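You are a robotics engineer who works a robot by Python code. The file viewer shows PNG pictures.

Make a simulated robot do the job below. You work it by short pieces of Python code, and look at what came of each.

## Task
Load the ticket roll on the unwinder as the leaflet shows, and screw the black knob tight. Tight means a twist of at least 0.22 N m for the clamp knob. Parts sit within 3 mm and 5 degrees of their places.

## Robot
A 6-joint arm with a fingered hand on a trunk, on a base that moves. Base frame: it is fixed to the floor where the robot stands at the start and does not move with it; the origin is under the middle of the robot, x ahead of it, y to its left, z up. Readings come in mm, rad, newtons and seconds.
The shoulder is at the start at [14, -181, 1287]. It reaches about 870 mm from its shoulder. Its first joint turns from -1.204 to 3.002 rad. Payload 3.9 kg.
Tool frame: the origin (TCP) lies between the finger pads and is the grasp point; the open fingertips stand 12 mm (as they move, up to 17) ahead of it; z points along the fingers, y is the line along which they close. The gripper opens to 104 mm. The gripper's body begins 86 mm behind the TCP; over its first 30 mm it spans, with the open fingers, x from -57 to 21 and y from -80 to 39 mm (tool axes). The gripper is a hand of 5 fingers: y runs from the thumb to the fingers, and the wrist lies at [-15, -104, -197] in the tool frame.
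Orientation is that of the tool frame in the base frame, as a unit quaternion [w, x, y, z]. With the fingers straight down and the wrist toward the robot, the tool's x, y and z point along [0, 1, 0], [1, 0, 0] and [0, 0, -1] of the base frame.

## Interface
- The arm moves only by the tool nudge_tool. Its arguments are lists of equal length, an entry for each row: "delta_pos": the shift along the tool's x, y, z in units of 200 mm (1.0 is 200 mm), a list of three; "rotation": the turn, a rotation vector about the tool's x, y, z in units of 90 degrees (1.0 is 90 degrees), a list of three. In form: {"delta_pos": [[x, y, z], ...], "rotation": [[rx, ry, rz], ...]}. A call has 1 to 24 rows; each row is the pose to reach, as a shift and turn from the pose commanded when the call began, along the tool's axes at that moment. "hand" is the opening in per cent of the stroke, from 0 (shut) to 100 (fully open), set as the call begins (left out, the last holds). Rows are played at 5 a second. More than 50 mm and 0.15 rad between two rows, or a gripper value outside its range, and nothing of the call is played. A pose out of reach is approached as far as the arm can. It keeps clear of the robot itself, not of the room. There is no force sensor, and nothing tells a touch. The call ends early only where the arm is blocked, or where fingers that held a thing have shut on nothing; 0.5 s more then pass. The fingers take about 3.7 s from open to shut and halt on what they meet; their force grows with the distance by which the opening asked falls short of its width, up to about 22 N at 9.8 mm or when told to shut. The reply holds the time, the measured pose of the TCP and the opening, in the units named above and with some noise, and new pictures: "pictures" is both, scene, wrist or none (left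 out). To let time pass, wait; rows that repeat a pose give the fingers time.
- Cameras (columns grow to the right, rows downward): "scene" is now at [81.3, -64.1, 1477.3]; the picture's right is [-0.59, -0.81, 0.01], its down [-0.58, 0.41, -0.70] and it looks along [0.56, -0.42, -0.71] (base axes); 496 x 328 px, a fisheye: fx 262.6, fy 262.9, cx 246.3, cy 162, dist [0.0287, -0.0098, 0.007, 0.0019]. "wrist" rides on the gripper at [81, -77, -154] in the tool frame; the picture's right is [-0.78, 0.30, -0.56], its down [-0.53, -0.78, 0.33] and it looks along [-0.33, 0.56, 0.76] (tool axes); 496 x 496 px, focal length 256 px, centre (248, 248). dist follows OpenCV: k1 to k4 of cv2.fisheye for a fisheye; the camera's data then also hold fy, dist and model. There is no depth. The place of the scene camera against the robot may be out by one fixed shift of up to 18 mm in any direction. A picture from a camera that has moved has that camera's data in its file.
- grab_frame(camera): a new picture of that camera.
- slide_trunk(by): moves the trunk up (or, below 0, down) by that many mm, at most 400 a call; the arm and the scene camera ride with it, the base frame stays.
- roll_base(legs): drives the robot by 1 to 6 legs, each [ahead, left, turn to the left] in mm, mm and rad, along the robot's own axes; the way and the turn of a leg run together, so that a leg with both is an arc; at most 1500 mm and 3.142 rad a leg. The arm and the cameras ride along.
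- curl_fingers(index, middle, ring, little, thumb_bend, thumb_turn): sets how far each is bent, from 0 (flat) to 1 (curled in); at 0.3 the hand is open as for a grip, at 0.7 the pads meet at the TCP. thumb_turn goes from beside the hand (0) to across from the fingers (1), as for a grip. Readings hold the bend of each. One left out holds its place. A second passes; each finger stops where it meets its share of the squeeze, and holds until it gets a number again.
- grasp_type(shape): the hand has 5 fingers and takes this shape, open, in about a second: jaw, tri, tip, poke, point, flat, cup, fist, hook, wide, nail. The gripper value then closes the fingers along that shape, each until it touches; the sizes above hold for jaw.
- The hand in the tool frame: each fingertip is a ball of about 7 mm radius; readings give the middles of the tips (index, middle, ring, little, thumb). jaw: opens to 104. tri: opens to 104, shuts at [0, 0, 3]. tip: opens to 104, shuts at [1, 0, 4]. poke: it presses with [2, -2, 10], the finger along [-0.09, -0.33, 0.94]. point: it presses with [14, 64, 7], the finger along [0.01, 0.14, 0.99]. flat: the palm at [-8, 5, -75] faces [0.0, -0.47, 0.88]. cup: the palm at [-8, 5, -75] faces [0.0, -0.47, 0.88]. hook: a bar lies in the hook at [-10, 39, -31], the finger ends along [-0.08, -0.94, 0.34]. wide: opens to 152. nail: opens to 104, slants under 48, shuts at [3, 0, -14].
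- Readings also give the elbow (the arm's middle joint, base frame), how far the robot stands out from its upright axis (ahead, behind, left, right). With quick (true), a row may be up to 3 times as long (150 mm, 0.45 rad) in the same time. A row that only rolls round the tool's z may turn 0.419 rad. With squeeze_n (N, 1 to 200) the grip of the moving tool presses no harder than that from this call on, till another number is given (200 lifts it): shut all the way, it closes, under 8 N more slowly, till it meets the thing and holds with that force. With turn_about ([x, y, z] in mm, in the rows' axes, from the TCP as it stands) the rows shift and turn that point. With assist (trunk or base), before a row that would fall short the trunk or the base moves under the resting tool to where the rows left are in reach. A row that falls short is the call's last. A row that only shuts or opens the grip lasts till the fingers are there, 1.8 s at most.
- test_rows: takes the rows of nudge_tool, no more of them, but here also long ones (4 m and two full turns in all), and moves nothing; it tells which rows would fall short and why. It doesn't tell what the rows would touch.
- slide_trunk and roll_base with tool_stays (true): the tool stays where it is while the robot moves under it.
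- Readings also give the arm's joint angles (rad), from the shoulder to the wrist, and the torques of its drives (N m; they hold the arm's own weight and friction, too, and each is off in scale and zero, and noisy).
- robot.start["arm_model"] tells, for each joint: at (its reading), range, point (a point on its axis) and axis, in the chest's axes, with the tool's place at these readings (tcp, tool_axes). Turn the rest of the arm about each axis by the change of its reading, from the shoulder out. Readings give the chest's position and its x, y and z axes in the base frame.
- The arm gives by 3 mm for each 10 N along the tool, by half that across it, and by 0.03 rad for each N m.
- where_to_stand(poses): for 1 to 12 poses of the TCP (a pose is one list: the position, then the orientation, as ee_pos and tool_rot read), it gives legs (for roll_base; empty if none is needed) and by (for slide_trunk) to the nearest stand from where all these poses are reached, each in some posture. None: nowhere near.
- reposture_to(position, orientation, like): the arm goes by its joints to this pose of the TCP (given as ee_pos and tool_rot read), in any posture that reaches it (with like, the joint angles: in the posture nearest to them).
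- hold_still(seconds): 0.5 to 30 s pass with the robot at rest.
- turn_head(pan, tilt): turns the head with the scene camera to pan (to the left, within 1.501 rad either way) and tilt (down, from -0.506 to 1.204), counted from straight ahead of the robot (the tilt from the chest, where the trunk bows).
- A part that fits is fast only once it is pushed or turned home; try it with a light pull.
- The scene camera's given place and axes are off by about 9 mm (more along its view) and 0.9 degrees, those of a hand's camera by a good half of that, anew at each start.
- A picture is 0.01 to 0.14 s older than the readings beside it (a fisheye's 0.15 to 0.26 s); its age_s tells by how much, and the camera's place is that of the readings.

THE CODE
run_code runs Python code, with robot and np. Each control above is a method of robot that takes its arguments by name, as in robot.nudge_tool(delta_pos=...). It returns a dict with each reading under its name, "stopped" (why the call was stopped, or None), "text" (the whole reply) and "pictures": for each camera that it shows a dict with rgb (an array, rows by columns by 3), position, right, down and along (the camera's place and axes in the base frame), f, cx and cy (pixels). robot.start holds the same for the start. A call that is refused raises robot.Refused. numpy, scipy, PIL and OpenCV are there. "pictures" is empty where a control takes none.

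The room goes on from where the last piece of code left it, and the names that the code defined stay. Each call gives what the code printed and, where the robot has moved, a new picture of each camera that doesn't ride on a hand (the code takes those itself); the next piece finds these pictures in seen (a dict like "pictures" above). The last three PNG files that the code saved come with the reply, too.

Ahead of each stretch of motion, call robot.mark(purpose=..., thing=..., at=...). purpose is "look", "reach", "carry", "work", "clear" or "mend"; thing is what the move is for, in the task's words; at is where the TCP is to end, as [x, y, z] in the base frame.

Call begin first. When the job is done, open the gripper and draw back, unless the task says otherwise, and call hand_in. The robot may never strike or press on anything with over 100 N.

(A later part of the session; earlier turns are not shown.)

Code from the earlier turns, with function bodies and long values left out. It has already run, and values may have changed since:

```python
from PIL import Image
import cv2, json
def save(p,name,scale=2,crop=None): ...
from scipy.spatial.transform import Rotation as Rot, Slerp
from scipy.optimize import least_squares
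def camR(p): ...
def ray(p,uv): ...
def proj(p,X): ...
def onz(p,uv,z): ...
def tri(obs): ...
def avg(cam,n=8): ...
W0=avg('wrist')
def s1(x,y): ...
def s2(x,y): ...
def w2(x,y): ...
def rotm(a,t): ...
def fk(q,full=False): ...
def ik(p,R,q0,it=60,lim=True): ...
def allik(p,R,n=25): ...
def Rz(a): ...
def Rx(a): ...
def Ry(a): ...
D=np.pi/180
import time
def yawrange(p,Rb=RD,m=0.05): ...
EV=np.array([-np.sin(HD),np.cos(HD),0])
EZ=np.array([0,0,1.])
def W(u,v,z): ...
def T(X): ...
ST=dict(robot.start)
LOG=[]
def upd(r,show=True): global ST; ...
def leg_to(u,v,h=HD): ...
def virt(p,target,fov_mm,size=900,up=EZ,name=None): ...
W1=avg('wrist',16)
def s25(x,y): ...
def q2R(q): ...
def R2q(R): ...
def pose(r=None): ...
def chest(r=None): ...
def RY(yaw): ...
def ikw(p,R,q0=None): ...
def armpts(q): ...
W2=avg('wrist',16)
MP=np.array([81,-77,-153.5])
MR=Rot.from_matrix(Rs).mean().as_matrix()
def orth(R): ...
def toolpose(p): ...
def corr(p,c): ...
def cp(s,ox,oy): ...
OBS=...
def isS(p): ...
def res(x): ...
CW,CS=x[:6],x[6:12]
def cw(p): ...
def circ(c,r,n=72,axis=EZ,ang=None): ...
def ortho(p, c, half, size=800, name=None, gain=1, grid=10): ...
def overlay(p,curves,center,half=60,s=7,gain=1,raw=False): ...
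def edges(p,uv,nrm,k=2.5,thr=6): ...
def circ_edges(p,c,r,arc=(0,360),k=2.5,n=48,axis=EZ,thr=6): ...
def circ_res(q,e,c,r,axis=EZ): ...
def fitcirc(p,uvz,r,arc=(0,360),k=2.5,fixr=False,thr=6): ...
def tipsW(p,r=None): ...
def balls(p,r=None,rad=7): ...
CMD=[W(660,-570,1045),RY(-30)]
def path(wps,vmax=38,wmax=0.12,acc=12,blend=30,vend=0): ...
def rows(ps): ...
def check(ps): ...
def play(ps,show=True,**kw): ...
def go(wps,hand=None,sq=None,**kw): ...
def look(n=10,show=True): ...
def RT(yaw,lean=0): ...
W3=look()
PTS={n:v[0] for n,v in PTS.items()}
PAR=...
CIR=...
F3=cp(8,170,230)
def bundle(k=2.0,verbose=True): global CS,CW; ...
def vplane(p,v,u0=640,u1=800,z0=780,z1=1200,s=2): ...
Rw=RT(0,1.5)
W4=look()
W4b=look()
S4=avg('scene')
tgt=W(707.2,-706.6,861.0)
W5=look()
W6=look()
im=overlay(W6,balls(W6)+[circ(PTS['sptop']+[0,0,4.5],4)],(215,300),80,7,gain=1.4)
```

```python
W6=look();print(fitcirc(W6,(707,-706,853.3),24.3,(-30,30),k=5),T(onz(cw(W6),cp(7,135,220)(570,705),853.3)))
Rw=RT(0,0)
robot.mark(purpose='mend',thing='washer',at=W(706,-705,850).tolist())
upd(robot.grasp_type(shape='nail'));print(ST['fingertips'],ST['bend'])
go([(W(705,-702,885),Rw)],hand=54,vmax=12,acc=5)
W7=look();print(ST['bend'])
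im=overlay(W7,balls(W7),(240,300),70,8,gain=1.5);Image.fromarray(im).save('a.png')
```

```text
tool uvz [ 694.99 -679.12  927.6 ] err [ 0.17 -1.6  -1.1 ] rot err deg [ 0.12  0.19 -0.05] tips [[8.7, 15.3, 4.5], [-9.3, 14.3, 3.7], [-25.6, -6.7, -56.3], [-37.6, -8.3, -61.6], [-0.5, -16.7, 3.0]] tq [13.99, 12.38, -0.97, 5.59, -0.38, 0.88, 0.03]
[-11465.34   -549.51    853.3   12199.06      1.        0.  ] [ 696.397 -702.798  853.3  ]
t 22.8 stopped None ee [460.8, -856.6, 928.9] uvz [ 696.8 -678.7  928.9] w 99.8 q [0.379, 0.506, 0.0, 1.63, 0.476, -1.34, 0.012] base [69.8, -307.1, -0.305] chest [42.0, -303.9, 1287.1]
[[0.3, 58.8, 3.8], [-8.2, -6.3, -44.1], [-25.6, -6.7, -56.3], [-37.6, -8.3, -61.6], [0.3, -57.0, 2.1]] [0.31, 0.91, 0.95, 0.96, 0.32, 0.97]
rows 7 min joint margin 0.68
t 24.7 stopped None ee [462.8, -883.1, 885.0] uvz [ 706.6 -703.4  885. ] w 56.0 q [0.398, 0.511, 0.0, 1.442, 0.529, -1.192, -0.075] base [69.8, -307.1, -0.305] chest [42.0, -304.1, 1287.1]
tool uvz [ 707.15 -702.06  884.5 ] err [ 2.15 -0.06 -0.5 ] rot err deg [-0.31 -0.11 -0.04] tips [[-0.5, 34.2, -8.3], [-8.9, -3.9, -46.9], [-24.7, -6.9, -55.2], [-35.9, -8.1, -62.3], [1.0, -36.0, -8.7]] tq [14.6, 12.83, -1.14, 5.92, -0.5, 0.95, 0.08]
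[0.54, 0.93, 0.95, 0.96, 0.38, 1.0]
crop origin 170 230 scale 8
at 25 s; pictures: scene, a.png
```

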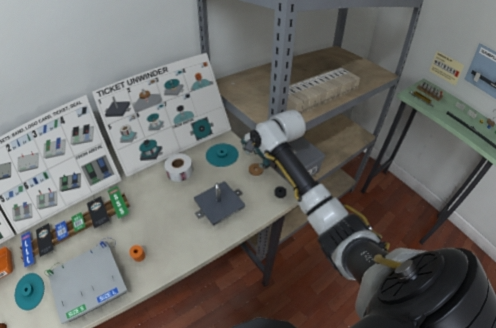

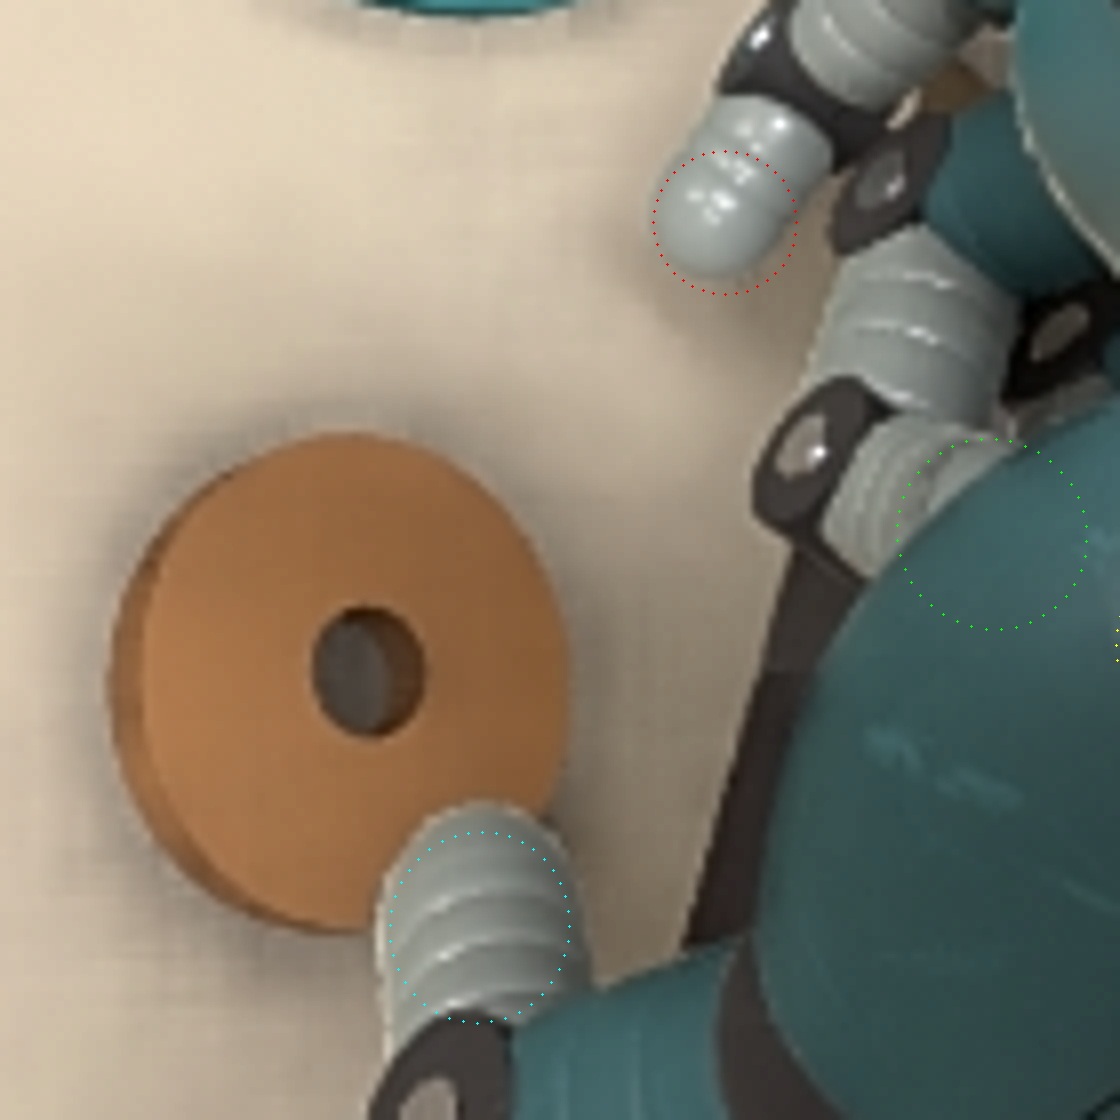

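```python
W2['st']=LOG[1]
TC=dict(position=MP.copy(),right=MR[:,0],down=MR[:,1],along=MR[:,2],f=256.2,cx=248.,cy=248.)
def tcam(p=None,c=None):
    q=corr(TC,CW if c is None else c)
    if p is not None:q['rgb']=p['rgb']
    return q
def tip_edges(p,i,r,arc,k=2.5):
    q=tcam();c=np.array(p['st']['fingertips'][i]);a=c-q['position'];a/=np.linalg.norm(a)
    uv=proj(q,circ(c,r,36,a));n=uv-proj(q,c);n/=np.linalg.norm(n,axis=1,keepdims=True)
    an=(np.arctan2(n[:,1],n[:,0])/D-arc[0])%360;m=an<arc[1]-arc[0]
    e,ok=edges(p,uv[m],n[m],k,4);return e[ok]
TE=[(p,i,tip_edges(p,i,8.3 if i==4 else 6.5,arc)) for p,i,arc in[(W7,0,(45,195)),(W7,4,(-165,-10)),(W3,0,(55,205)),(W3,1,(55,205)),(W3,4,(-190,-80)),(W2,0,(110,230)),(W2,1,(85,190)),(W2,4,(170,240)),(W5,4,(-180,-80)),(W5,0,(90,205)),(W5,1,(60,170))]]
def tipres(c,rad):
    q=tcam(c=c);r=[]
    for p,i,e in TE:
        v=np.array(p['st']['fingertips'][i])-q['position'];d=ray(q,e)
        r.append((np.linalg.norm(np.cross(d,v),axis=1)-rad[int(i==4)])*256/np.linalg.norm(v))
    return r
s=least_squares(lambda x:np.concatenate(tipres(np.r_[x[:3],CW[3:]],x[3:])),[*CW[:3],6.5,8.3],loss='cauchy',f_scale=.3)
print(CW,s.x,np.sqrt(np.diag(np.linalg.inv(s.jac.T@s.jac)))*.3)
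for r_ in tipres(np.r_[s.x[:3],CW[3:]],s.x[3:]):print(r_.round(1))
ims=[]
for p in(W2,W3,W7):
    for i in(0,4):
        c=proj(tcam(),p['st']['fingertips'][i])[0];ims.append(overlay(p,[],c,25,9,gain=1.6))
Image.fromarray(np.vstack([np.hstack(ims[0::2]),np.hstack(ims[1::2])])).save('a.png')
```

```text
[ 1.282 -2.602 -0.842 -0.385  1.276 -0.254] [ 1.511 -2.778 -6.163  5.828  7.858] [0.106 0.181 0.581 0.152 0.088]
[-1.2  0.6 -0.9 -0.8 -0.4 -0.2  1.   1.6  1.7]
[ 0.2  0.3 -0.4 -0.5 -0.4 -0.1 -0.2  0.2  0.1  0.1 -0.1 -0.1  0.1 -0.4 -0. ]
[-1.1 -1.2 -0.6 -1.   1.1  1.   0.6  0.7  0.6  0.4  0.3  0.2 -1.5]
[ 0.1  2.4  2.1  2.   1.9  2.1  1.1  1.5  1.3 -0.6 -1.5  0.9 -1.1 -0.9  0. ]
[-0.5  0.7  0.2  0.6  0.2  0.2 -0.  -0.1 -0.5 -0.7 -0.1]
[-0.1  0.5  0.2  0.2  0.  -0.2 -0.2 -0.1 -0.1  0.   0.2]
[ 0.2  0.3  0.1 -0.2 -0.2 -0.1 -0.   0.2 -0.1 -0. ]
[-0.1 -0.2 -0.3 -0.3 -0.5 -0.8]
[ 0.6  0.5  0.5  0.8  0.6  0.5  0.6  0.1  0.2 -3.4]
[-0.9 -0.2 -0.3 -0.3 -0.1  0.1  0.5  1.2  1.9 -0.6]
[ 1.3  0.6  1.7  0.1 -0.4 -0.5 -0.6 -0.8 -0.6]
crop origin 228 209 scale 9
crop origin 183 359 scale 9
crop origin 218 227 scale 9
crop origin 194 325 scale 9
crop origin 235 232 scale 9
crop origin 204 320 scale 9
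at 25 s; pictures: a.png
```

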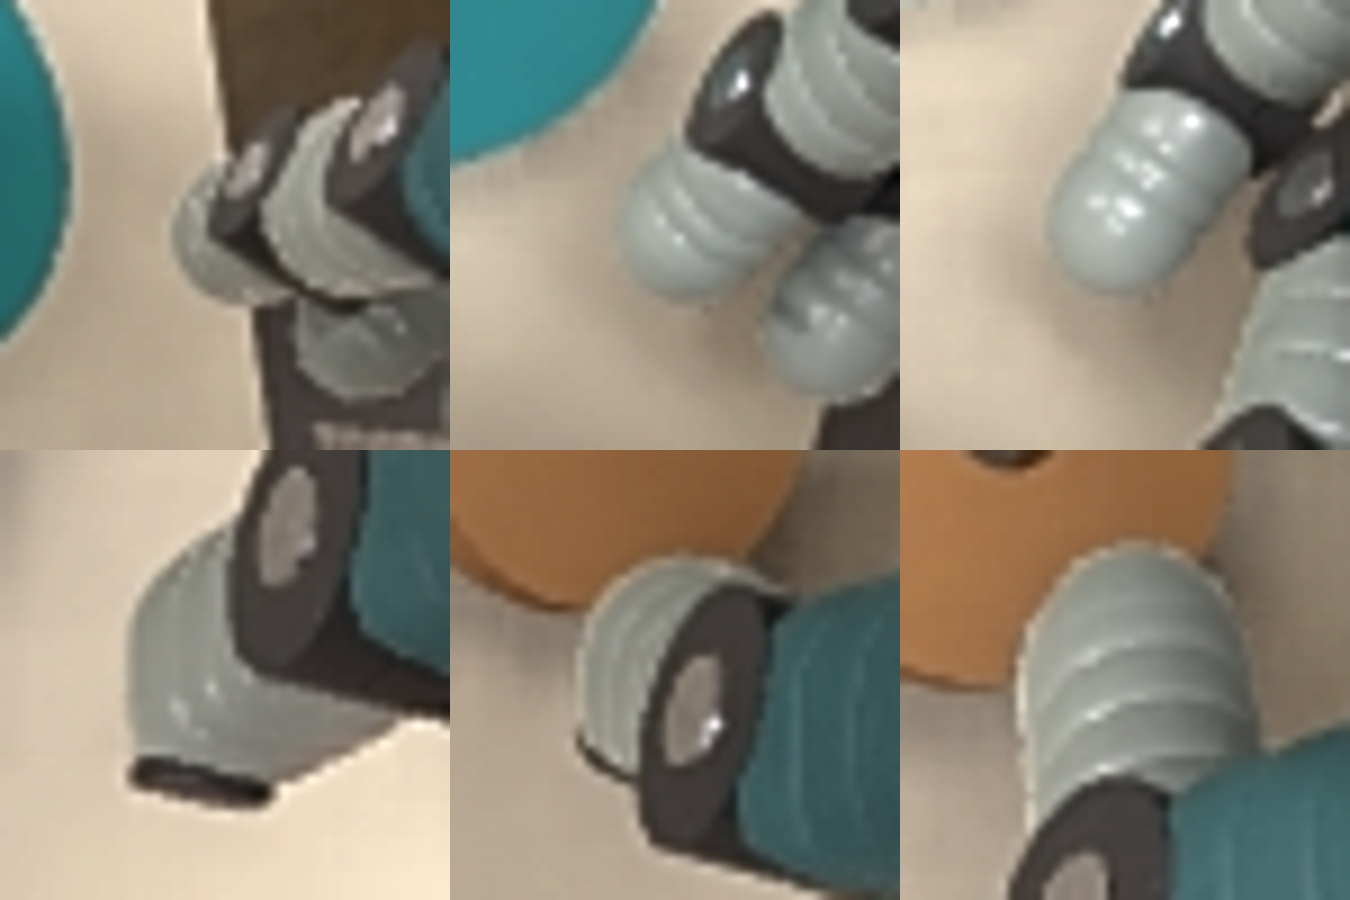

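```python
CW[:3]=[1.5,-2.75,-5.5]
q=tcam()
def onx(uv,x):
    d=ray(q,uv)[0];return q['position']+d*(x-q['position'][0])/d[0]
for n,uv,x,tip in[('thumb open',cp(9,183,359)(288,72),10,[0.5,-59.3,2.1]),('thumb61',cp(9,194,325)(243,260),10,[0.1,-38.8,3.7]),('thumb43',cp(7,170,230)(402,820),9.5,[-.3,-32.9,3.4]),('thumb nail',F3(428,1120),10.5,[1,-36,-8.7]),
  ('index open',cp(9,228,209)(245,168),14,[6.2,58.6,2.9]),('index61',cp(9,218,227)(284,82),16.5,[8.7,37.9,4.1]),('index43',cp(7,170,230)(525,98),16.5,[8.7,27.2,3.8]),('index nail',cp(9,235,232)(268,15),9,[-.5,34.2,-8.3])]:
    j=onx(uv,x);d=np.array(tip)-j;print(n,j.round(1),'len',np.hypot(d[1],d[2]).round(1),'alpha',(np.arctan2(-np.sign(tip[1])*d[1],d[2])/D).round(0))
c=T(onz(cw(W7),F3(368,672),857.5));print(c,fitcirc(W7,c,6.4),fitcirc(W7,c,24,(-120,20)),fitcirc(W7,c-[0,0,8],24,(50,170)))
for p in (W2,W3,W4b,W5): print(fitcirc(p,(707.7,-707,857.5),6.4,k=4),fitcirc(p,(707.7,-707,857.5),24,(-120,20),k=4))
```

```text
thumb open [ 10.  -53.9 -17.2] len 20.1 alpha -16.0
thumb61 [ 10.  -46.5 -18.9] len 23.9 alpha 19.0
thumb43 [  9.5 -42.5 -22.8] len 27.9 alpha 20.0
thumb nail [ 10.5 -55.4 -28.7] len 27.8 alpha 44.0
index open [ 14.   54.5 -11. ] len 14.5 alpha -16.0
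index61 [ 16.5  43.  -12. ] len 16.9 alpha 18.0
index43 [16.5 36.1 -9.2] len 15.8 alpha 34.0
index nail [  9.   46.9 -20.7] len 17.7 alpha 46.0
[ 696.34  -700.054  857.5  ] [ 696.47 -700.19  857.5     6.5    48.      0.09] [ 696.49 -700.37  857.5    24.27   43.      0.11] [ 696.55 -700.39  849.5    24.38   48.      0.09]
[ 706.48 -704.66  857.5     6.26   48.      0.1 ] [ 706.26 -704.96  857.5    24.24   48.      0.01]
[ 705.33 -705.17  857.5     6.44   48.      0.09] [ 705.35 -705.38  857.5    24.09   48.      0.1 ]
[ 704.29 -704.23  857.5     6.49   48.      0.09] [ 704.46 -704.2   857.5    24.1    48.      0.13]
[ 706.61 -704.22  857.5     6.51   48.      0.1 ] [ 706.65 -704.27  857.5    24.21   48.      0.2 ]
at 25 s; pictures: none, as the robot has not moved
```

```python
go([(W(694.6,-700.6,865),Rw),(W(694.6,-700.6,851),Rw)],hand=48.5,vmax=10,acc=4,blend=6)
W8=look();print(ST['bend'])
c=[696.4,-700.3,857.5];print(fitcirc(W8,c,6.4,k=4),fitcirc(W8,c,24,(-120,-20),k=4))
im=overlay(W8,[],(240,300),70,8,gain=1.5);Image.fromarray(im).save('a.png')
```

```text
rows 6 min joint margin 0.82
t 26.4 stopped None ee [453.3, -878.2, 851.6] uvz [ 696.1 -701.5  851.6] w 50.0 q [0.349, 0.496, 0.0, 1.408, 0.525, -1.115, -0.091] base [69.8, -307.1, -0.305] chest [41.9, -304.0, 1287.1]
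tool uvz [ 696.7  -699.55  850.41] err [ 2.1   1.05 -0.59] rot err deg [-0.17  0.02  0.03] tips [[-0.5, 32.1, -11.7], [-8.9, -3.9, -46.9], [-24.3, -7.1, -56.0], [-35.9, -8.1, -62.3], [0.5, -31.9, -13.1]] tq [13.95, 14.27, -1.59, 5.91, -0.38, 0.83, 0.14]
[0.58, 0.93, 0.95, 0.96, 0.38, 1.0]
[ 695.83 -699.45  857.5     6.54   48.      0.1 ] [ 697.29 -704.04  857.5    21.72   34.      0.36]
crop origin 170 230 scale 8
at 26 s; pictures: scene, a.png
```

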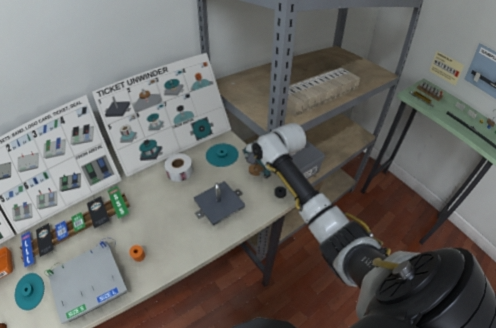

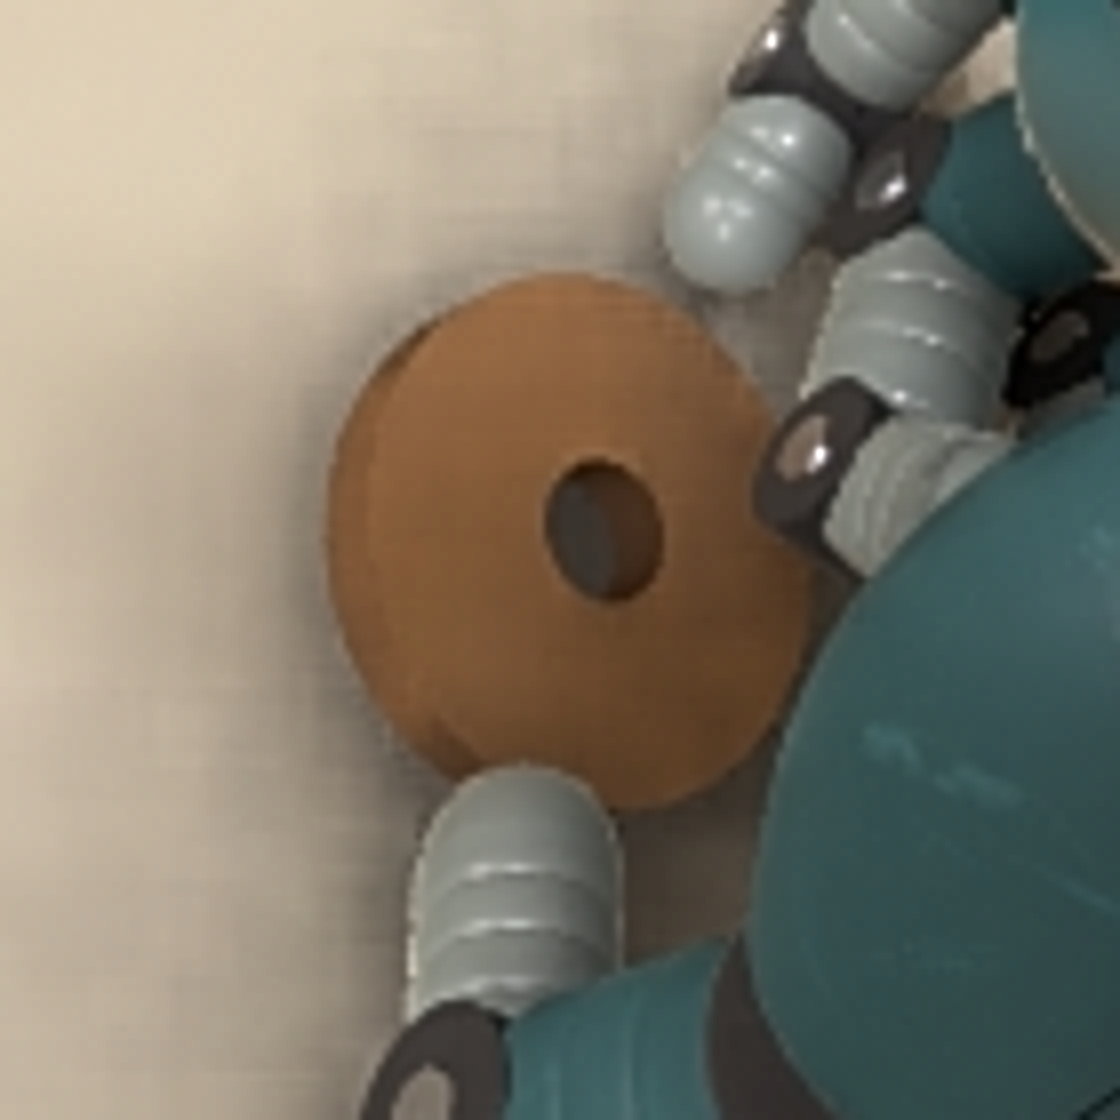

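```python
play([(W(693.4,-700.6,848),Rw),(W(693.2,-700.6,845.5),Rw),(W(693.2,-700.6,843.5),Rw)])
W9=look();print(ST['bend'])
print(fitcirc(W9,c,6.4,k=4))
im=overlay(W9,[],(240,300),70,8,gain=1.5);Image.fromarray(im).save('a.png')
```

```text
t 27.4 stopped None ee [452.8, -878.2, 844.5] uvz [ 695.6 -701.7  844.5] w 50.0 q [0.339, 0.494, 0.0, 1.405, 0.525, -1.098, -0.094] base [69.8, -307.1, -0.305] chest [41.6, -303.7, 1287.1]
tool uvz [ 694.26 -701.87  844.15] err [ 1.06 -1.27  0.65] rot err deg [-0.26 -0.21 -0.05] tips [[-0.5, 32.1, -11.7], [-8.9, -3.9, -46.9], [-24.3, -7.1, -56.0], [-35.9, -8.1, -62.3], [0.3, -32.2, -13.5]] tq [11.08, 12.88, -1.02, 5.28, -0.27, 0.36, 0.1]
[0.58, 0.93, 0.95, 0.96, 0.38, 1.0]
[ 694.55 -700.56  857.5     6.5    47.      0.1 ]
crop origin 170 230 scale 8
at 27 s; pictures: scene, a.png
```

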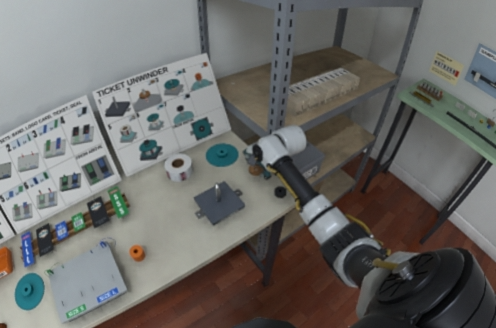

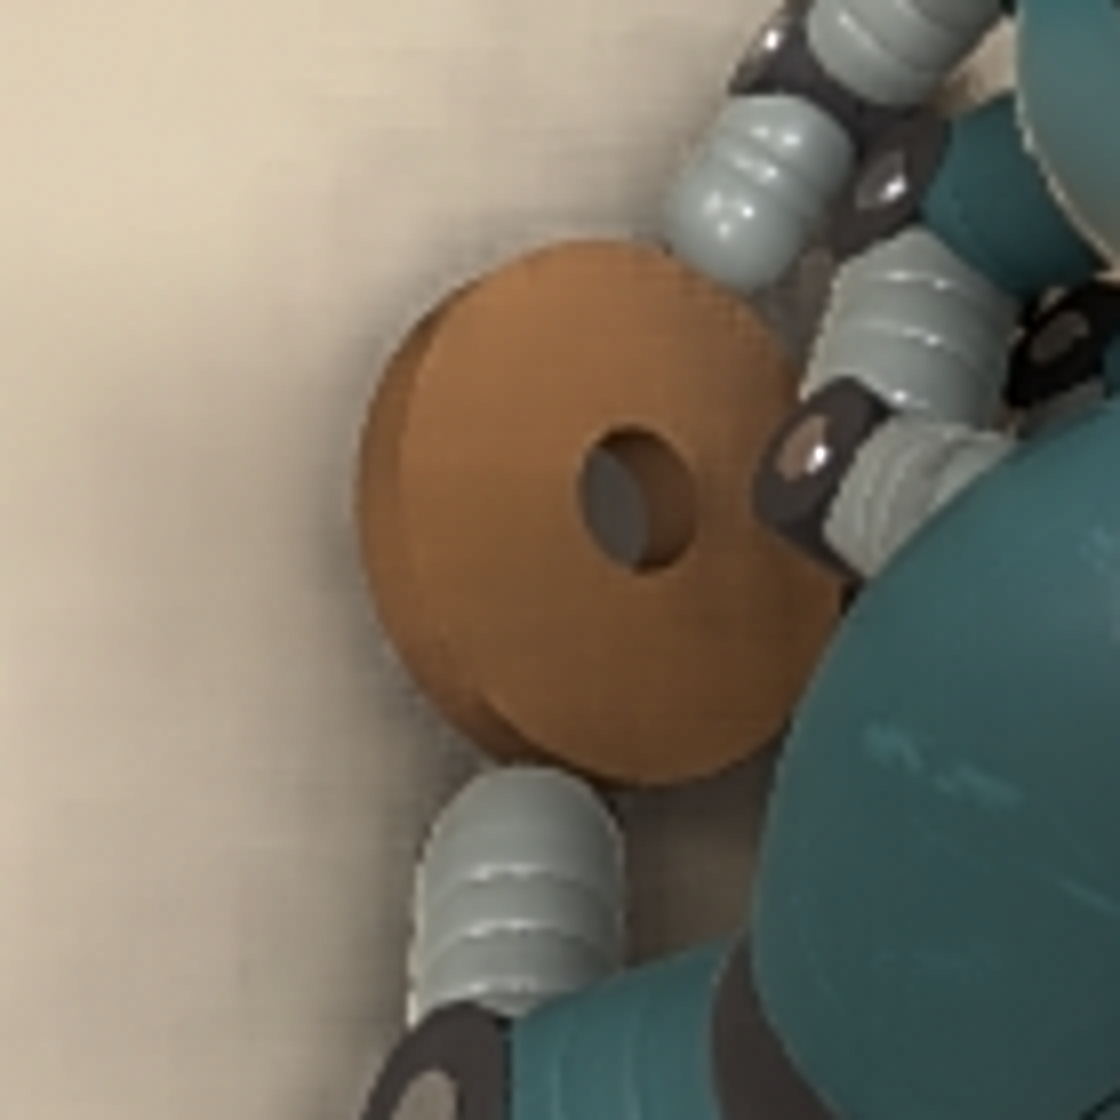

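```python
play([(W(693.2,-700.3,842.3),Rw)]*3,hand=0,squeeze_n=5)
W10=look();print(fitcirc(W10,c,6.4,k=4))
robot.mark(purpose='carry',thing='washer',at=W(654.6,-534,865).tolist())
r=play([(W(693.2,-700.3,z),Rw) for z in(846,852,860,868)])
W11=look()
Image.fromarray(np.hstack([overlay(p,[],(245,295),55,6,gain=1.5) for p in(W10,W11)])).save('a.png')
```

```text
t 28.5 stopped None ee [450.7, -877.3, 842.6] uvz [ 693.3 -701.5  842.6] w 43.1 q [0.337, 0.492, 0.0, 1.4, 0.524, -1.094, -0.096] base [69.8, -307.1, -0.305] chest [41.6, -303.8, 1287.1]
tool uvz [ 694.   -700.95  841.29] err [ 0.8  -0.65 -1.01] rot err deg [-0.22 -0.21 -0.11] tips [[0.3, 29.0, -15.3], [-9.5, -4.1, -51.6], [-24.2, -6.9, -59.9], [-35.5, -8.4, -65.2], [0.5, -28.0, -14.8]] tq [11.45, 12.48, -1.35, 5.48, -0.27, 0.46, 0.06]
[ 694.1  -698.94  857.5     6.52   48.      0.11]
t 29.8 stopped None ee [452.1, -877.5, 868.6] uvz [ 694.7 -701.2  868.6] w 43.1 q [0.344, 0.518, 0.0, 1.463, 0.536, -1.159, -0.065] base [69.8, -307.1, -0.305] chest [41.9, -304.1, 1287.1]
tool uvz [ 693.8  -703.11  866.68] err [ 0.6  -2.81 -1.32] rot err deg [-0.29 -0.05 -0.04] tips [[0.9, 29.2, -13.7], [-8.2, -2.5, -56.7], [-25.1, -4.8, -64.1], [-37.1, -6.0, -68.3], [0.5, -28.0, -14.8]] tq [13.16, 14.61, -1.01, 6.34, -0.39, 0.86, 0.13]
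crop origin 190 240 scale 6
crop origin 190 240 scale 6
at 30 s; pictures: scene, a.png
```

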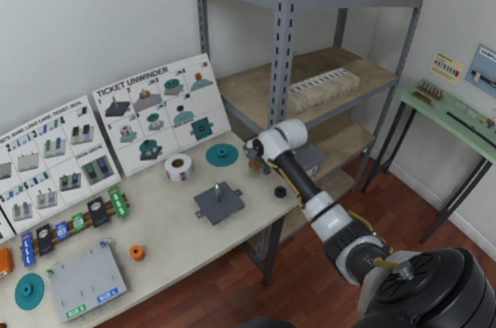

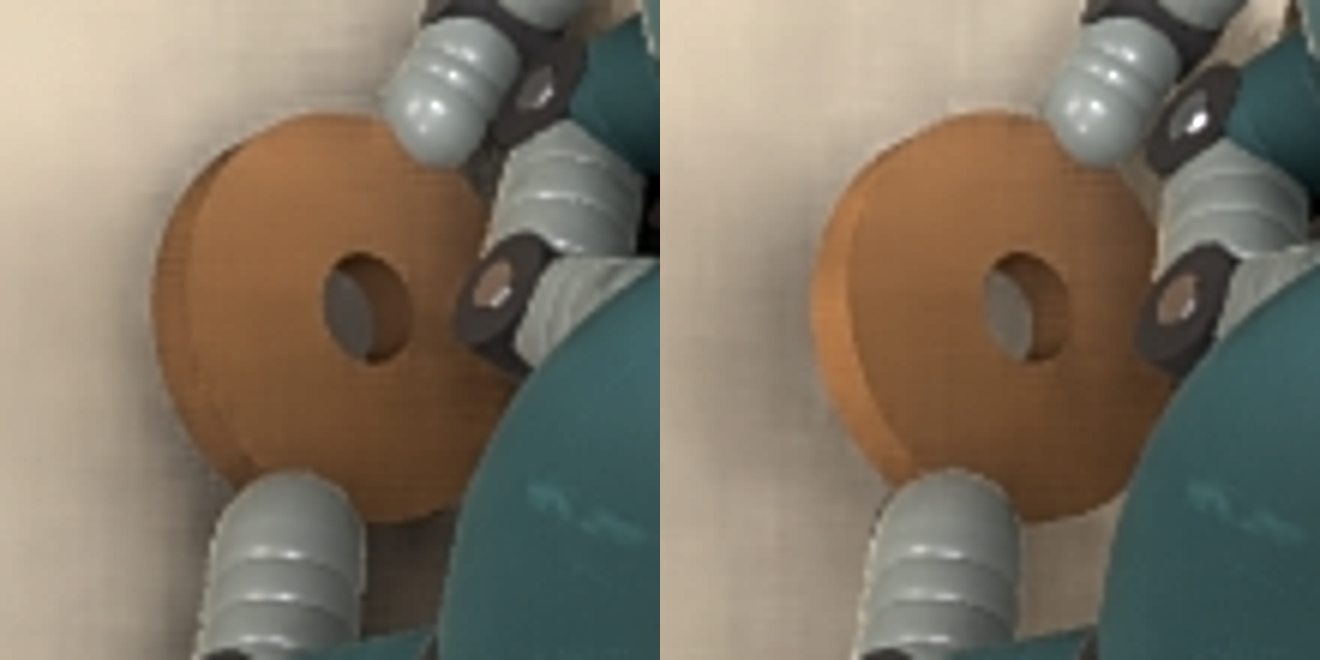

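```python
go([(W(690,-690,930),Rw),(W(655,-566,948),Rw)],vmax=22,acc=5,blend=40)
W12=look()
save(W12,'w.png',2)
im=overlay(W12,[],(215,300),80,7,gain=1.4);Image.fromarray(im).save('a.png')
```

```text
rows 13 min joint margin 0.45
t 32.7 stopped None ee [455.1, -737.3, 949.3] uvz [ 655.5 -566.6  949.3] w 43.1 q [0.288, 0.253, 0.0, 1.951, 0.237, -1.571, 0.091] base [69.8, -307.1, -0.305] chest [42.8, -304.2, 1287.0]
tool uvz [ 654.78 -566.29  947.31] err [-0.22 -0.29 -0.69] rot err deg [ 0.07  0.22 -0.17] tips [[0.9, 29.2, -13.7], [-8.2, -2.5, -56.7], [-25.1, -4.8, -64.1], [-37.1, -6.0, -68.3], [0.5, -28.0, -14.8]] tq [12.33, 6.42, -0.95, 5.95, -0.48, 0.96, 0.04]
crop origin 135 220 scale 7
at 33 s; pictures: scene, w.png, a.png
```

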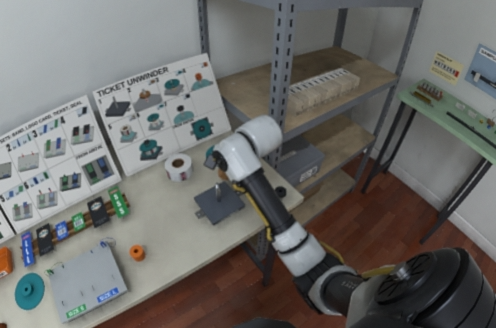

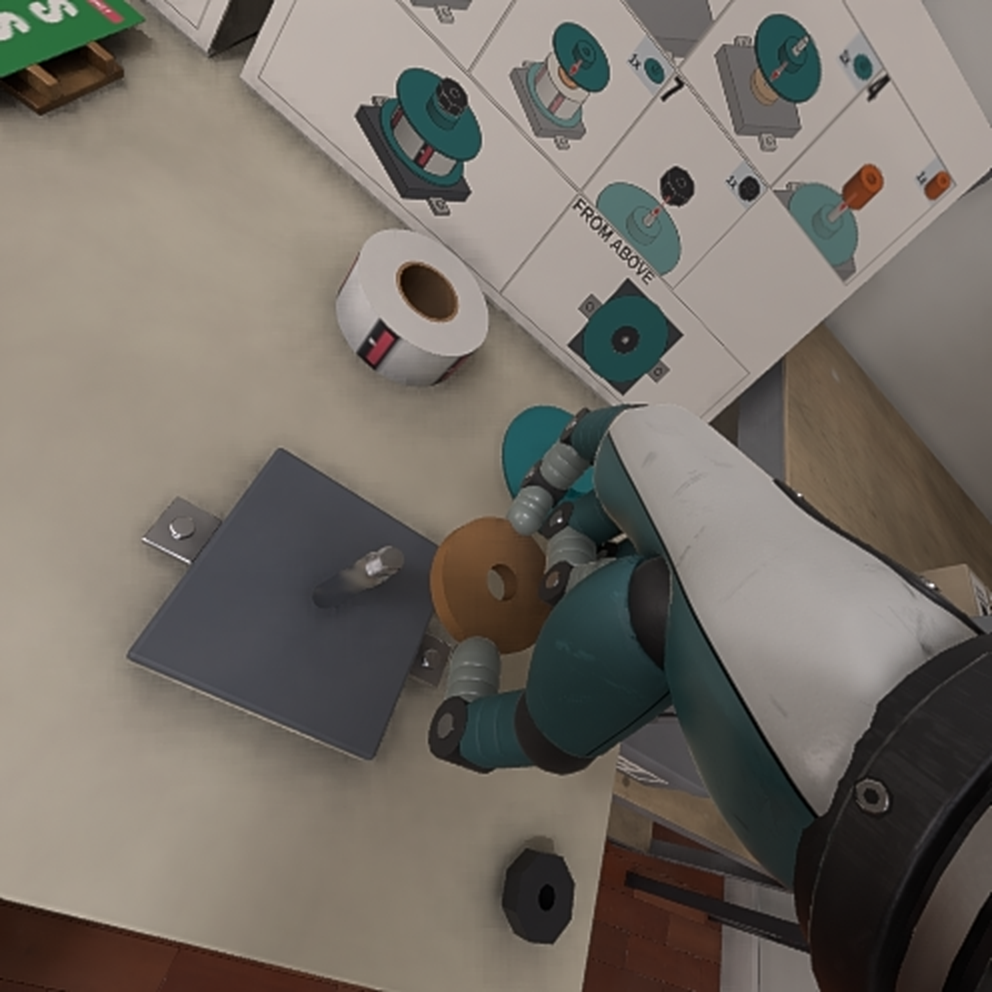

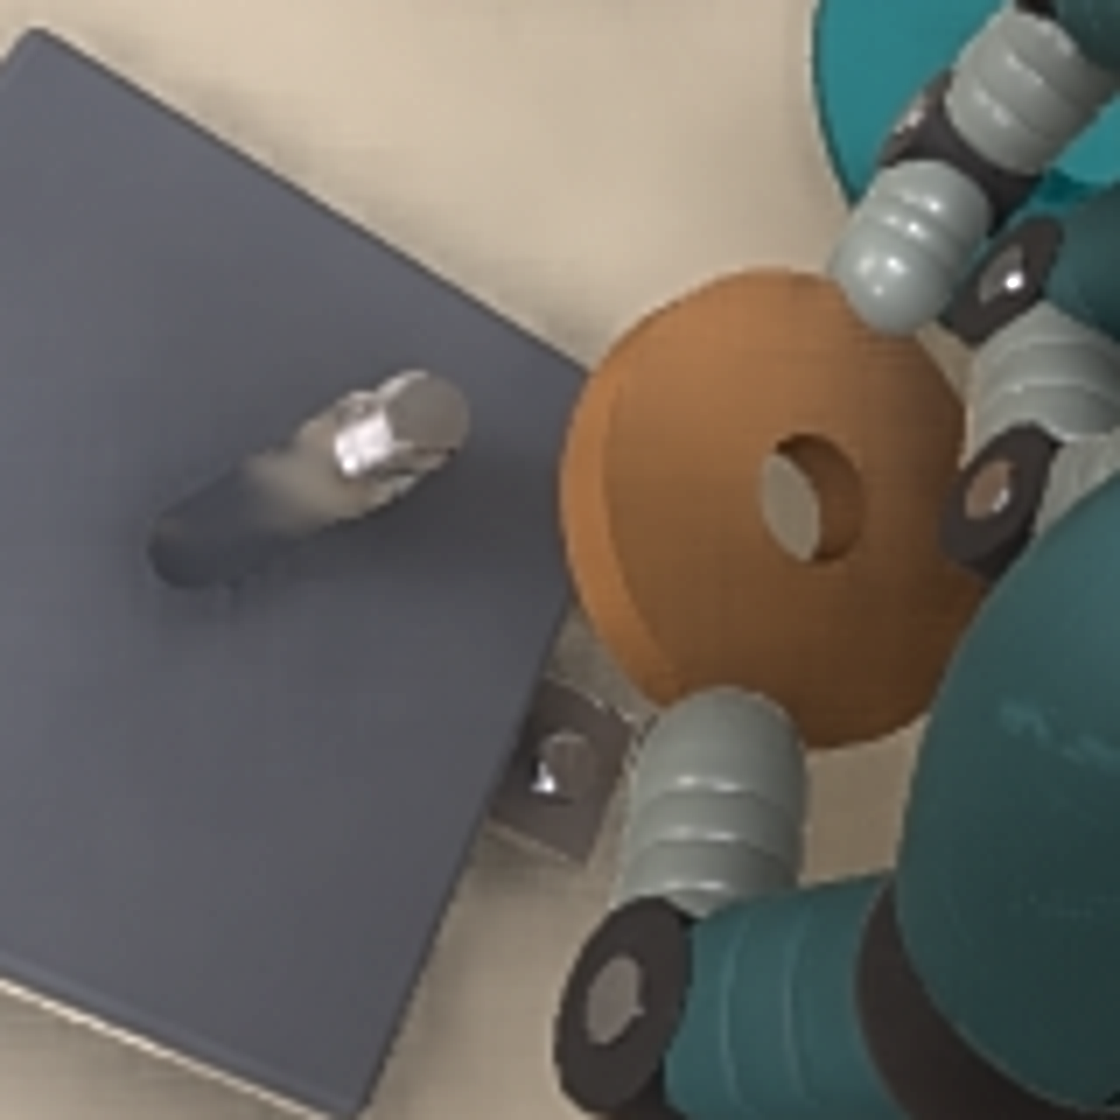

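```python
W0['st']=robot.start;W1['st']=LOG[0]
VS=[W0,W1,W2,W3,W4,W5,W7,W8,W9,W10,W11,W12]
ms=np.array([pose(p['st'])[1].T@(p['position']-pose(p['st'])[0]) for p in VS]);print(ms.mean(0),ms.std(0))
tc=tcam();MP=ms.mean(0);MR=Rot.from_matrix([pose(p['st'])[1].T@camR(p) for p in VS]).mean().as_matrix()
TC.update(position=MP.copy(),right=MR[:,0],down=MR[:,1],along=MR[:,2])
CW=np.r_[MR.T@(tc['position']-MP),Rot.from_matrix(MR.T@camR(tc)).as_rotvec()/D];print(CW)
A12=cp(7,135,220)
for n,uv in dict(sptop=A12(428,412),boltL=w2(181,527),boltR=A12(565,762),pFL=A12(38,28),pNL=w2(129,656),pNR=w2(374,757),knob=w2(547,898),roll=w2(428.5,291),labove=w2(625.5,340),lline=w2(501,293),lline3=w2(749.5,373.5),lknob=w2(677.5,186),lknob2=w2(747,189),lcore=w2(863,186),lcore2=w2(937,184),leafBL=w2(240,77)).items(): OBS[n].append((W12,uv))
for n,uv in dict(boltR=w2(68,587),labove=w2(559,141),lline2=w2(627.5,324.5),lline3=w2(744,208),disc2=w2(469,312)).items(): OBS[n].append((W4b,uv))
CIR+=[(W4b,'wu','wv','wz','wh',(0,360)),(W4b,'wu','wv','wz','wr',(-120,20)),(W4b,'wu','wv','zt','wr',(55,170)),(W4b,'du','dv','dz','dr',(-80,60)),(W4b,'du','dv','zt','dr',(95,240)),(W4b,'du','dv','hz','hh',(0,360)),(W12,'ru','rv','rz','rh',(0,360))]
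for k in('zt','wz','dz','hz','rz'):PAR[k]+=5
for k in('wu','du','ru'):PAR[k]-=2
for k in('wv','dv','rv'):PAR[k]+=2
DV={}
def dview(q,d):
    R=cv2.Rodrigues(np.array(d[3:])*D)[0];q=dict(q);q['position']=q['position']+d[:3]
    for k in('right','down','along'):q[k]=R@q[k]
    return q
def cw(p):
    q=corr(p,CS if isS(p) else CW)
    return dview(q,p['dv']) if 'dv' in p else q
def bundle(k=2.0,verbose=True):
    global CW,CS
    names=list(OBS);keys=list(PAR)
    views=list({id(p):p for n in names for p,uv in OBS[n]}.values());vi={id(p):i for i,p in enumerate(views)};nv=len(views)
    for n in names: PTS[n]=tri([(cw(p),uv) for p,uv in OBS[n]])[0]
    E=[circ_edges(p,W(PAR[a],PAR[b],PAR[c]),PAR[r],arc,k,24) for p,a,b,c,r,arc in CIR]
    VO=[([j for j,n in enumerate(names) for p,uv in OBS[n] if p is v],np.array([uv for n in names for p,uv in OBS[n] if p is v])) for v in views]
    o1=12+6*nv;o2=o1+len(keys)
    def res(x):
        c1,c2=x[:6],x[6:12];dv=x[12:o1].reshape(-1,6);P=dict(zip(keys,x[o1:]));X=x[o2:].reshape(-1,3)
        r=[c1[:3]/4,c1[3:]/0.6,c2[:3]/12,c2[3:]/0.8,(dv/[.6,.6,.6,.1,.1,.1]).ravel()]
        Q=[dview(corr(p,c2 if isS(p) else c1),d) for p,d in zip(views,dv)]
        r+=[a/1.0 for a in tipres(c1,[6.3,8.2])]
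        for q,(j,uv) in zip(Q,VO): r.append(((proj(q,X[j])-uv)/0.4).ravel())
        for (p,a,b,c,rr,arc),e in zip(CIR,E):
            if len(e): r.append(circ_res(Q[vi[id(p)]],e,W(P[a],P[b],P[c]),P[rr])/0.4)
        r.append([(P['zt']-850)/0.7])
        return np.concatenate(r)
    x0=np.r_[CW,CS,np.concatenate([p.get('dv',np.zeros(6)) for p in views]),[PAR[k] for k in keys],np.concatenate([PTS[n] for n in names])]
    so=least_squares(res,x0,loss='soft_l1',max_nfev=12);x=so.x;sd=np.sqrt(np.diag(np.linalg.pinv(so.jac.T@so.jac)))
    CW,CS=x[:6],x[6:12];PAR.update(zip(keys,x[o1:]));PTS.update(zip(names,x[o2:].reshape(-1,3)))
    for p,d in zip(views,x[12:o1].reshape(-1,6)):p['dv']=d
    if verbose:print(CW,sd[:6],'\n',CS,np.std(so.fun));print(x[12:o1].reshape(-1,6));print({k:(round(float(PAR[k]),2),round(float(s),1)) for k,s in zip(keys,sd[o1:])})
t0=time.time();bundle(3,False);bundle(1.2);print(time.time()-t0)
for n in ['sptop','boltL','boltR','pFL','pFR','pNL','pNR','knob','orange','discL','tableFR']:print(n,T(PTS[n]).round(1),[np.round(proj(cw(p),PTS[n])[0]-uv,1).tolist() for p,uv in OBS[n]])
```

```text
[  81.546  -76.788 -152.619] [0.818 0.941 0.69 ]
[ 2.348 -2.575 -6.113 -0.264  1.305 -0.261]
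[ 2.867 -2.495 -4.769 -0.264  1.009 -0.394] [0.383 0.479 0.765 0.115 0.114 0.109] 
 [-11.67   -1.455   2.847  -0.005   0.117   0.116] 0.6624623066502527
[[ 0.136 -0.354  0.044 -0.1   -0.013 -0.023]
 [ 0.134  0.116  0.039  0.002 -0.02   0.05 ]
 [ 0.096 -0.255  0.017  0.007  0.047 -0.097]
 [-0.52   0.185  0.126  0.002  0.087 -0.147]
 [-0.999 -0.75   0.226 -0.047 -0.018  0.04 ]
 [ 0.099  0.668 -0.519 -0.019 -0.01   0.026]
 [ 0.704 -0.291  0.053  0.011  0.014  0.061]
 [-0.15   0.24  -0.087  0.1    0.01  -0.025]
 [ 0.136  0.382 -0.037  0.069 -0.017  0.102]]
{'zt': (850.04, 0.6), 'wu': (705.57, 0.6), 'wv': (-704.56, 0.7), 'wz': (857.82, 0.6), 'wr': (24.07, 0.1), 'wh': (6.42, 0.1), 'du': (820.15, 0.7), 'dv': (-650.81, 0.7), 'dz': (853.32, 0.7), 'dr': (57.0, 0.2), 'hz': (865.22, 0.6), 'hh': (6.3, 0.1), 'ru': (837.58, 0.7), 'rv': (-496.14, 0.7), 'rz': (888.25, 0.6), 'rr': (44.14, 0.2), 'rh': (20.91, 0.1)}
7.354334592819214
sptop [ 652.2 -532.7  940.9] [[0.1, 0.3], [-0.1, -0.5], [-0.3, 0.0], [0.0, 0.1], [0.1, -0.1]]
boltL [ 652.6 -465.1  853.2] [[-0.4, 0.0], [0.3, -0.3], [0.2, -0.8], [-0.5, 0.2], [0.2, 0.3]]
boltR [ 652.6 -600.   854.6] [[0.4, -0.6], [-0.3, 0.2], [-0.1, 0.3], [-0.1, 0.2], [0.2, -0.4]]
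pFL [ 706.3 -479.2  863.9] [[-0.2, -1.0], [-0.2, 0.0], [-0.4, 0.2], [0.2, -0.1], [0.0, 0.0]]
pFR [ 706.7 -587.4  863. ] [[0.1, -0.2], [0.1, 0.1], [-0.2, -0.3], [-0.0, 0.1]]
pNL [ 598.1 -479.2  864.9] [[0.0, -0.0], [-1.0, 1.5], [0.3, -0.3], [-0.2, 0.2], [0.2, 0.2]]
pNR [ 598.7 -585.6  866.8] [[0.4, -0.9], [-0.1, 0.4], [-0.0, -0.3], [-0.1, 0.1]]
knob [ 572.1 -696.2  870.3] [[-0.1, 0.0], [-0.1, 0.4], [0.4, 0.1], [-0.1, -0.1]]
orange [ 631.5 -261.3  876.5] [[0.2, -0.3], [0.1, 0.1], [-0.0, 0.1]]
discL [691.4  95.9 866.1] [[-0.2, -0.5], [-0.2, 0.2], [0.0, -0.1]]
tableFR [ 521.3 -749.9  848.6] [[0.1, -0.3], [-0.2, 0.3], [-0.2, 0.2], [0.1, -0.3]]
at 33 s; pictures: none, as the robot has not moved
```

```python
SP=W(652.35,-532.65,941)
LN=np.cross(PTS['lknob']-PTS['lline'],PTS['lline3']-PTS['lline']);LN/=np.linalg.norm(LN)
LM=[(W12,PTS[n],EZ,h) for n,h in(('boltL',15),('pFL',10),('pNL',9),('pNR',10))]+[(W12,PTS[n],LN,24) for n in('labove','lknob','lcore','lknob2')]+[(W12,PTS['leafBL'],LN,16)]
def onplane(p,uv,X0,n):
    q=cw(p);d=ray(q,uv)[0];return q['position']+d*((X0-q['position'])@n)/(d@n)
LM+=[(W12,onplane(W12,w2(*a),PTS['lknob'],LN),LN,24) for a in((425,155),(575,70),(790,60))]
def patch(q,X,n,h,st):
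    e1=np.cross(n,EV);e1/=np.linalg.norm(e1);e2=np.cross(n,e1);g=np.arange(-round(h/st),round(h/st)+1)*st;a,b=np.meshgrid(g,g)
    uv=proj(q,(X+a[...,None]*e1+b[...,None]*e2).reshape(-1,3)).reshape(*a.shape,2).astype(np.float32)
    return cv2.remap(q['rgb'].astype(np.float32),uv[...,0],uv[...,1],cv2.INTER_CUBIC),e1,e2
def locate(p,show=True):
    p.pop('dv',None);q=cw(p);Xs=[];us=[];ids=[]
    for j,(ref,X,n,h) in enumerate(LM):
        uv=proj(q,X)[0]
        if uv.min()<12 or uv.max()>484 or (X-q['position'])@q['along']<0:continue
        st=0.2;a,e1,e2=patch(cw(ref),X,n,h,st);b,_,_=patch(q,X,n,h+6,st)
        m=cv2.matchTemplate(b,a,cv2.TM_CCOEFF_NORMED);_,mx,_,l=cv2.minMaxLoc(m)
        if mx<0.9:continue
        d=(np.array(l)-(m.shape[0]-1)/2)*st;Xs.append(X);us.append(proj(q,X+d[0]*e1+d[1]*e2)[0]);ids.append(j)
    s=least_squares(lambda d:np.r_[d/[1.2,1.2,1.0,.12,.12,.12],((proj(dview(q,d),Xs)-us)/0.25).ravel()],np.zeros(6),loss='soft_l1')
    p['dv']=s.x;tp,R=truepose(p)
    if show:print('landmarks',ids,'res',(s.fun[6:]*.25).round(1),'\n located',T(tp).round(2),'minus cmd',T(tp-CMD[0]).round(2),(T(Rot.from_matrix(R@CMD[1].T).as_rotvec())/D).round(2))
    return tp,R
def truepose(p):
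    q=cw(p);t=tcam();R=orth(camR(q))@orth(camR(t)).T;return q['position']-R@t['position'],R
def tcirc(c,ax,r,a):
    e1=np.array([1.,0,0])-ax*ax[0];e1/=np.linalg.norm(e1);e2=np.cross(ax,e1);return c+r*(np.cos(a)[:,None]*e1+np.sin(a)[:,None]*e2)
def fitheld(p,x0,specs,k=2.5,zprior=(0,1e3),name=None,half=70,gain=1.5,thr=4):
    # specs: (depth below the top, radius, arc in tool frame: 0 = +x, 90 = +y); x = top centre, axis slopes
    q=tcam(p);x=np.array(x0,float)
    def axf(x):a=np.array([x[3],x[4],1.]);return a/np.linalg.norm(a)
    for it in range(4):
        E=[]
        for dz,r,arc in specs:
            a=np.arange(arc[0],arc[1],8 if r<30 else 4)*D;c=x[:3]+dz*axf(x);uv=proj(q,tcirc(c,axf(x),r,a));tg=proj(q,tcirc(c,axf(x),r,a+1e-3))-uv;tg/=np.linalg.norm(tg,axis=1,keepdims=True)
            e,ok=edges(p,uv,tg[:,::-1]*[1,-1],k if it<2 else 1.2,thr);E.append(e[ok])
        s=least_squares(lambda x:np.concatenate([circ_res(q,e,x[:3]+dz*axf(x),r,axf(x))/.3 for (dz,r,arc),e in zip(specs,E) if len(e)]+[[(x[2]-zprior[0])/zprior[1]]]),x,loss='soft_l1');x=s.x
    print('held top centre',x[:3].round(2),'tilt deg',(x[3:]/D).round(1),'n',[len(e) for e in E],'med',np.median(np.abs(s.fun)).round(2))
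    if name:Image.fromarray(overlay(q,[tcirc(x[:3]+dz*axf(x),axf(x),r,np.arange(arc[0],arc[1],5)*D) for dz,r,arc in specs],x[:3],half,int(500/half),gain,raw=True)).save(name)
    return x[:3],axf(x)
tp,R=locate(W12)
WSP=[(0,6.5,(0,360)),(7.9,6.5,(95,185)),(0,24.1,(-150,-115)),(0,24.1,(-65,75)),(7.9,24.1,(-70,35))]
fitheld(W10,[1,0,-15.5,0,0],WSP)
hc,ha=fitheld(W12,[1,0,-15.5,0,0],WSP,name='a.png',half=50)
print('spindle in tool',R.T@(SP-tp))
```

```text
landmarks [0, 1, 2, 3, 4, 5, 6, 7, 8, 9, 10, 11] res [ 0.  0.  0.  0.  0.  0.  0.  0.  0.  0.  0.  0.  0.  0.  0. -0.  0. -0.  0.  0.  0.  0.  0.  0.] 
 located [ 654.95 -566.72  948.32] minus cmd [-0.05 -0.72  0.32] [ 0.07  0.12 -0.1 ]
held top centre [  1.74   0.77 -14.89] tilt deg [-0.1 -0.4] n [45, 12, 4, 17, 14] med 0.37
held top centre [  1.9    0.86 -14.9 ] tilt deg [-0.4 -0.6] n [45, 12, 5, 16, 14] med 0.37
crop origin 200 240 scale 10
spindle in tool [34.059 -2.642  7.366]
at 33 s; pictures: a.png
```

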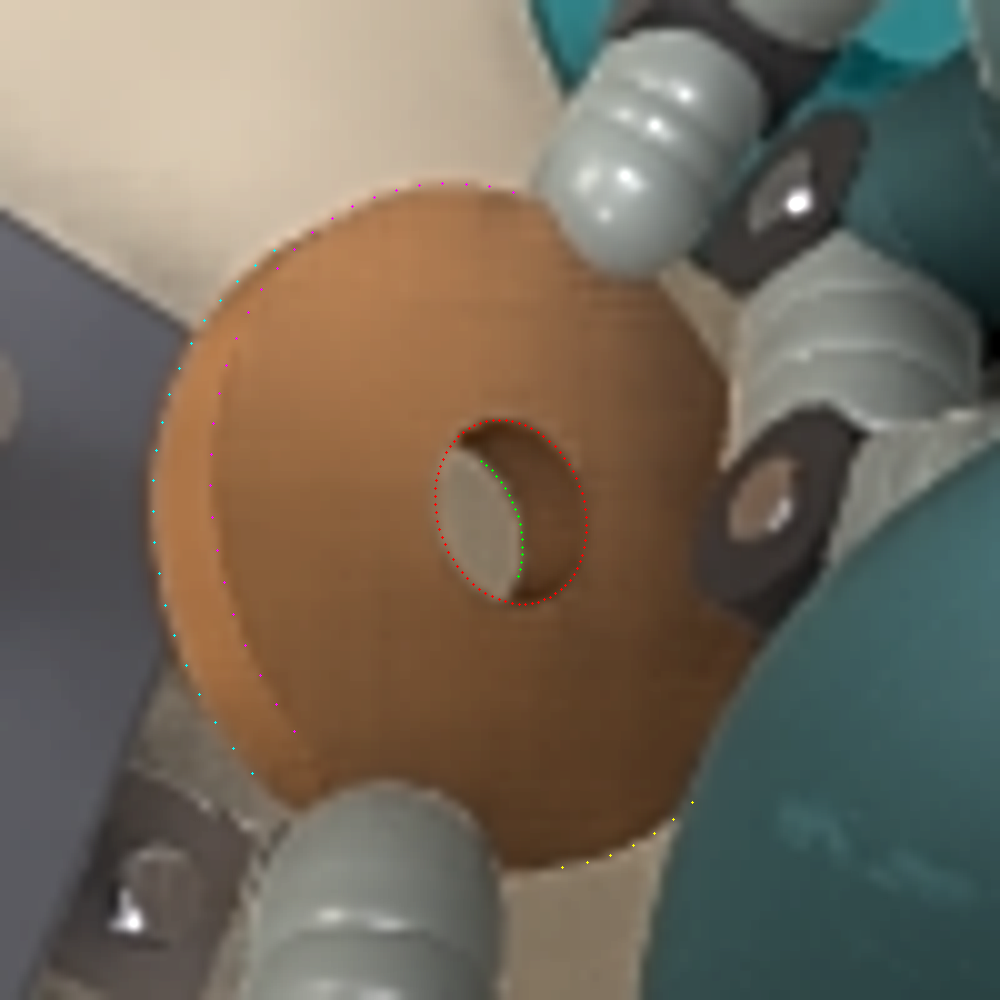

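```python
go([(W(651.5,-535,941),Rw),(W(651.5,-534.0,935.5),Rw)],vmax=14,acc=5,blend=6)
W13=look();tp,R=locate(W13)
hc,ha=fitheld(W13,[1.9,.86,-14.9,0,0],WSP)
print('spindle in tool',R.T@(SP-tp))
Image.fromarray(overlay(W13,[circ(SP,4,30),circ(SP-[0,0,1],5,30),circ(SP-[0,0,76],6,30)],(230,300),55,9,gain=1.5)).save('a.png')
```

```text
rows 6 min joint margin 0.44
t 34.2 stopped None ee [461.5, -704.6, 936.5] uvz [ 651.8 -533.5  936.5] w 43.1 q [0.272, 0.117, 0.0, 1.95, 0.112, -1.562, 0.042] base [69.8, -307.1, -0.305] chest [42.8, -304.0, 1287.0]
tool uvz [ 651.8  -534.29  935.38] err [ 0.3  -0.29 -0.12] rot err deg [0.13 0.16 0.01] tips [[0.9, 29.2, -13.7], [-8.2, -2.5, -56.7], [-25.1, -4.8, -64.1], [-37.1, -6.0, -68.3], [0.5, -28.0, -14.8]] tq [12.29, 3.54, -1.08, 6.15, -0.44, 1.03, 0.06]
landmarks [0, 1, 2, 4, 5, 6, 7, 8, 9, 10, 11] res [-1.2 -0.6 -0.1  0.   0.9  0.2  0.1 -0.1 -0.1  0.   0.2  0.1 -0.1 -0.1  0.1  0.   0.1 -0.1 -0.2 -0.1 -0.1  0. ] 
 located [ 652.23 -533.67  934.95] minus cmd [ 0.73  0.33 -0.55] [0.16 0.19 0.06]
held top centre [  1.92   0.8  -15.01] tilt deg [-0.  -0.8] n [45, 12, 5, 17, 14] med 0.37
spindle in tool [ 1.032  0.098 -6.05 ]
crop origin 175 245 scale 9
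at 34 s; pictures: scene, a.png
```

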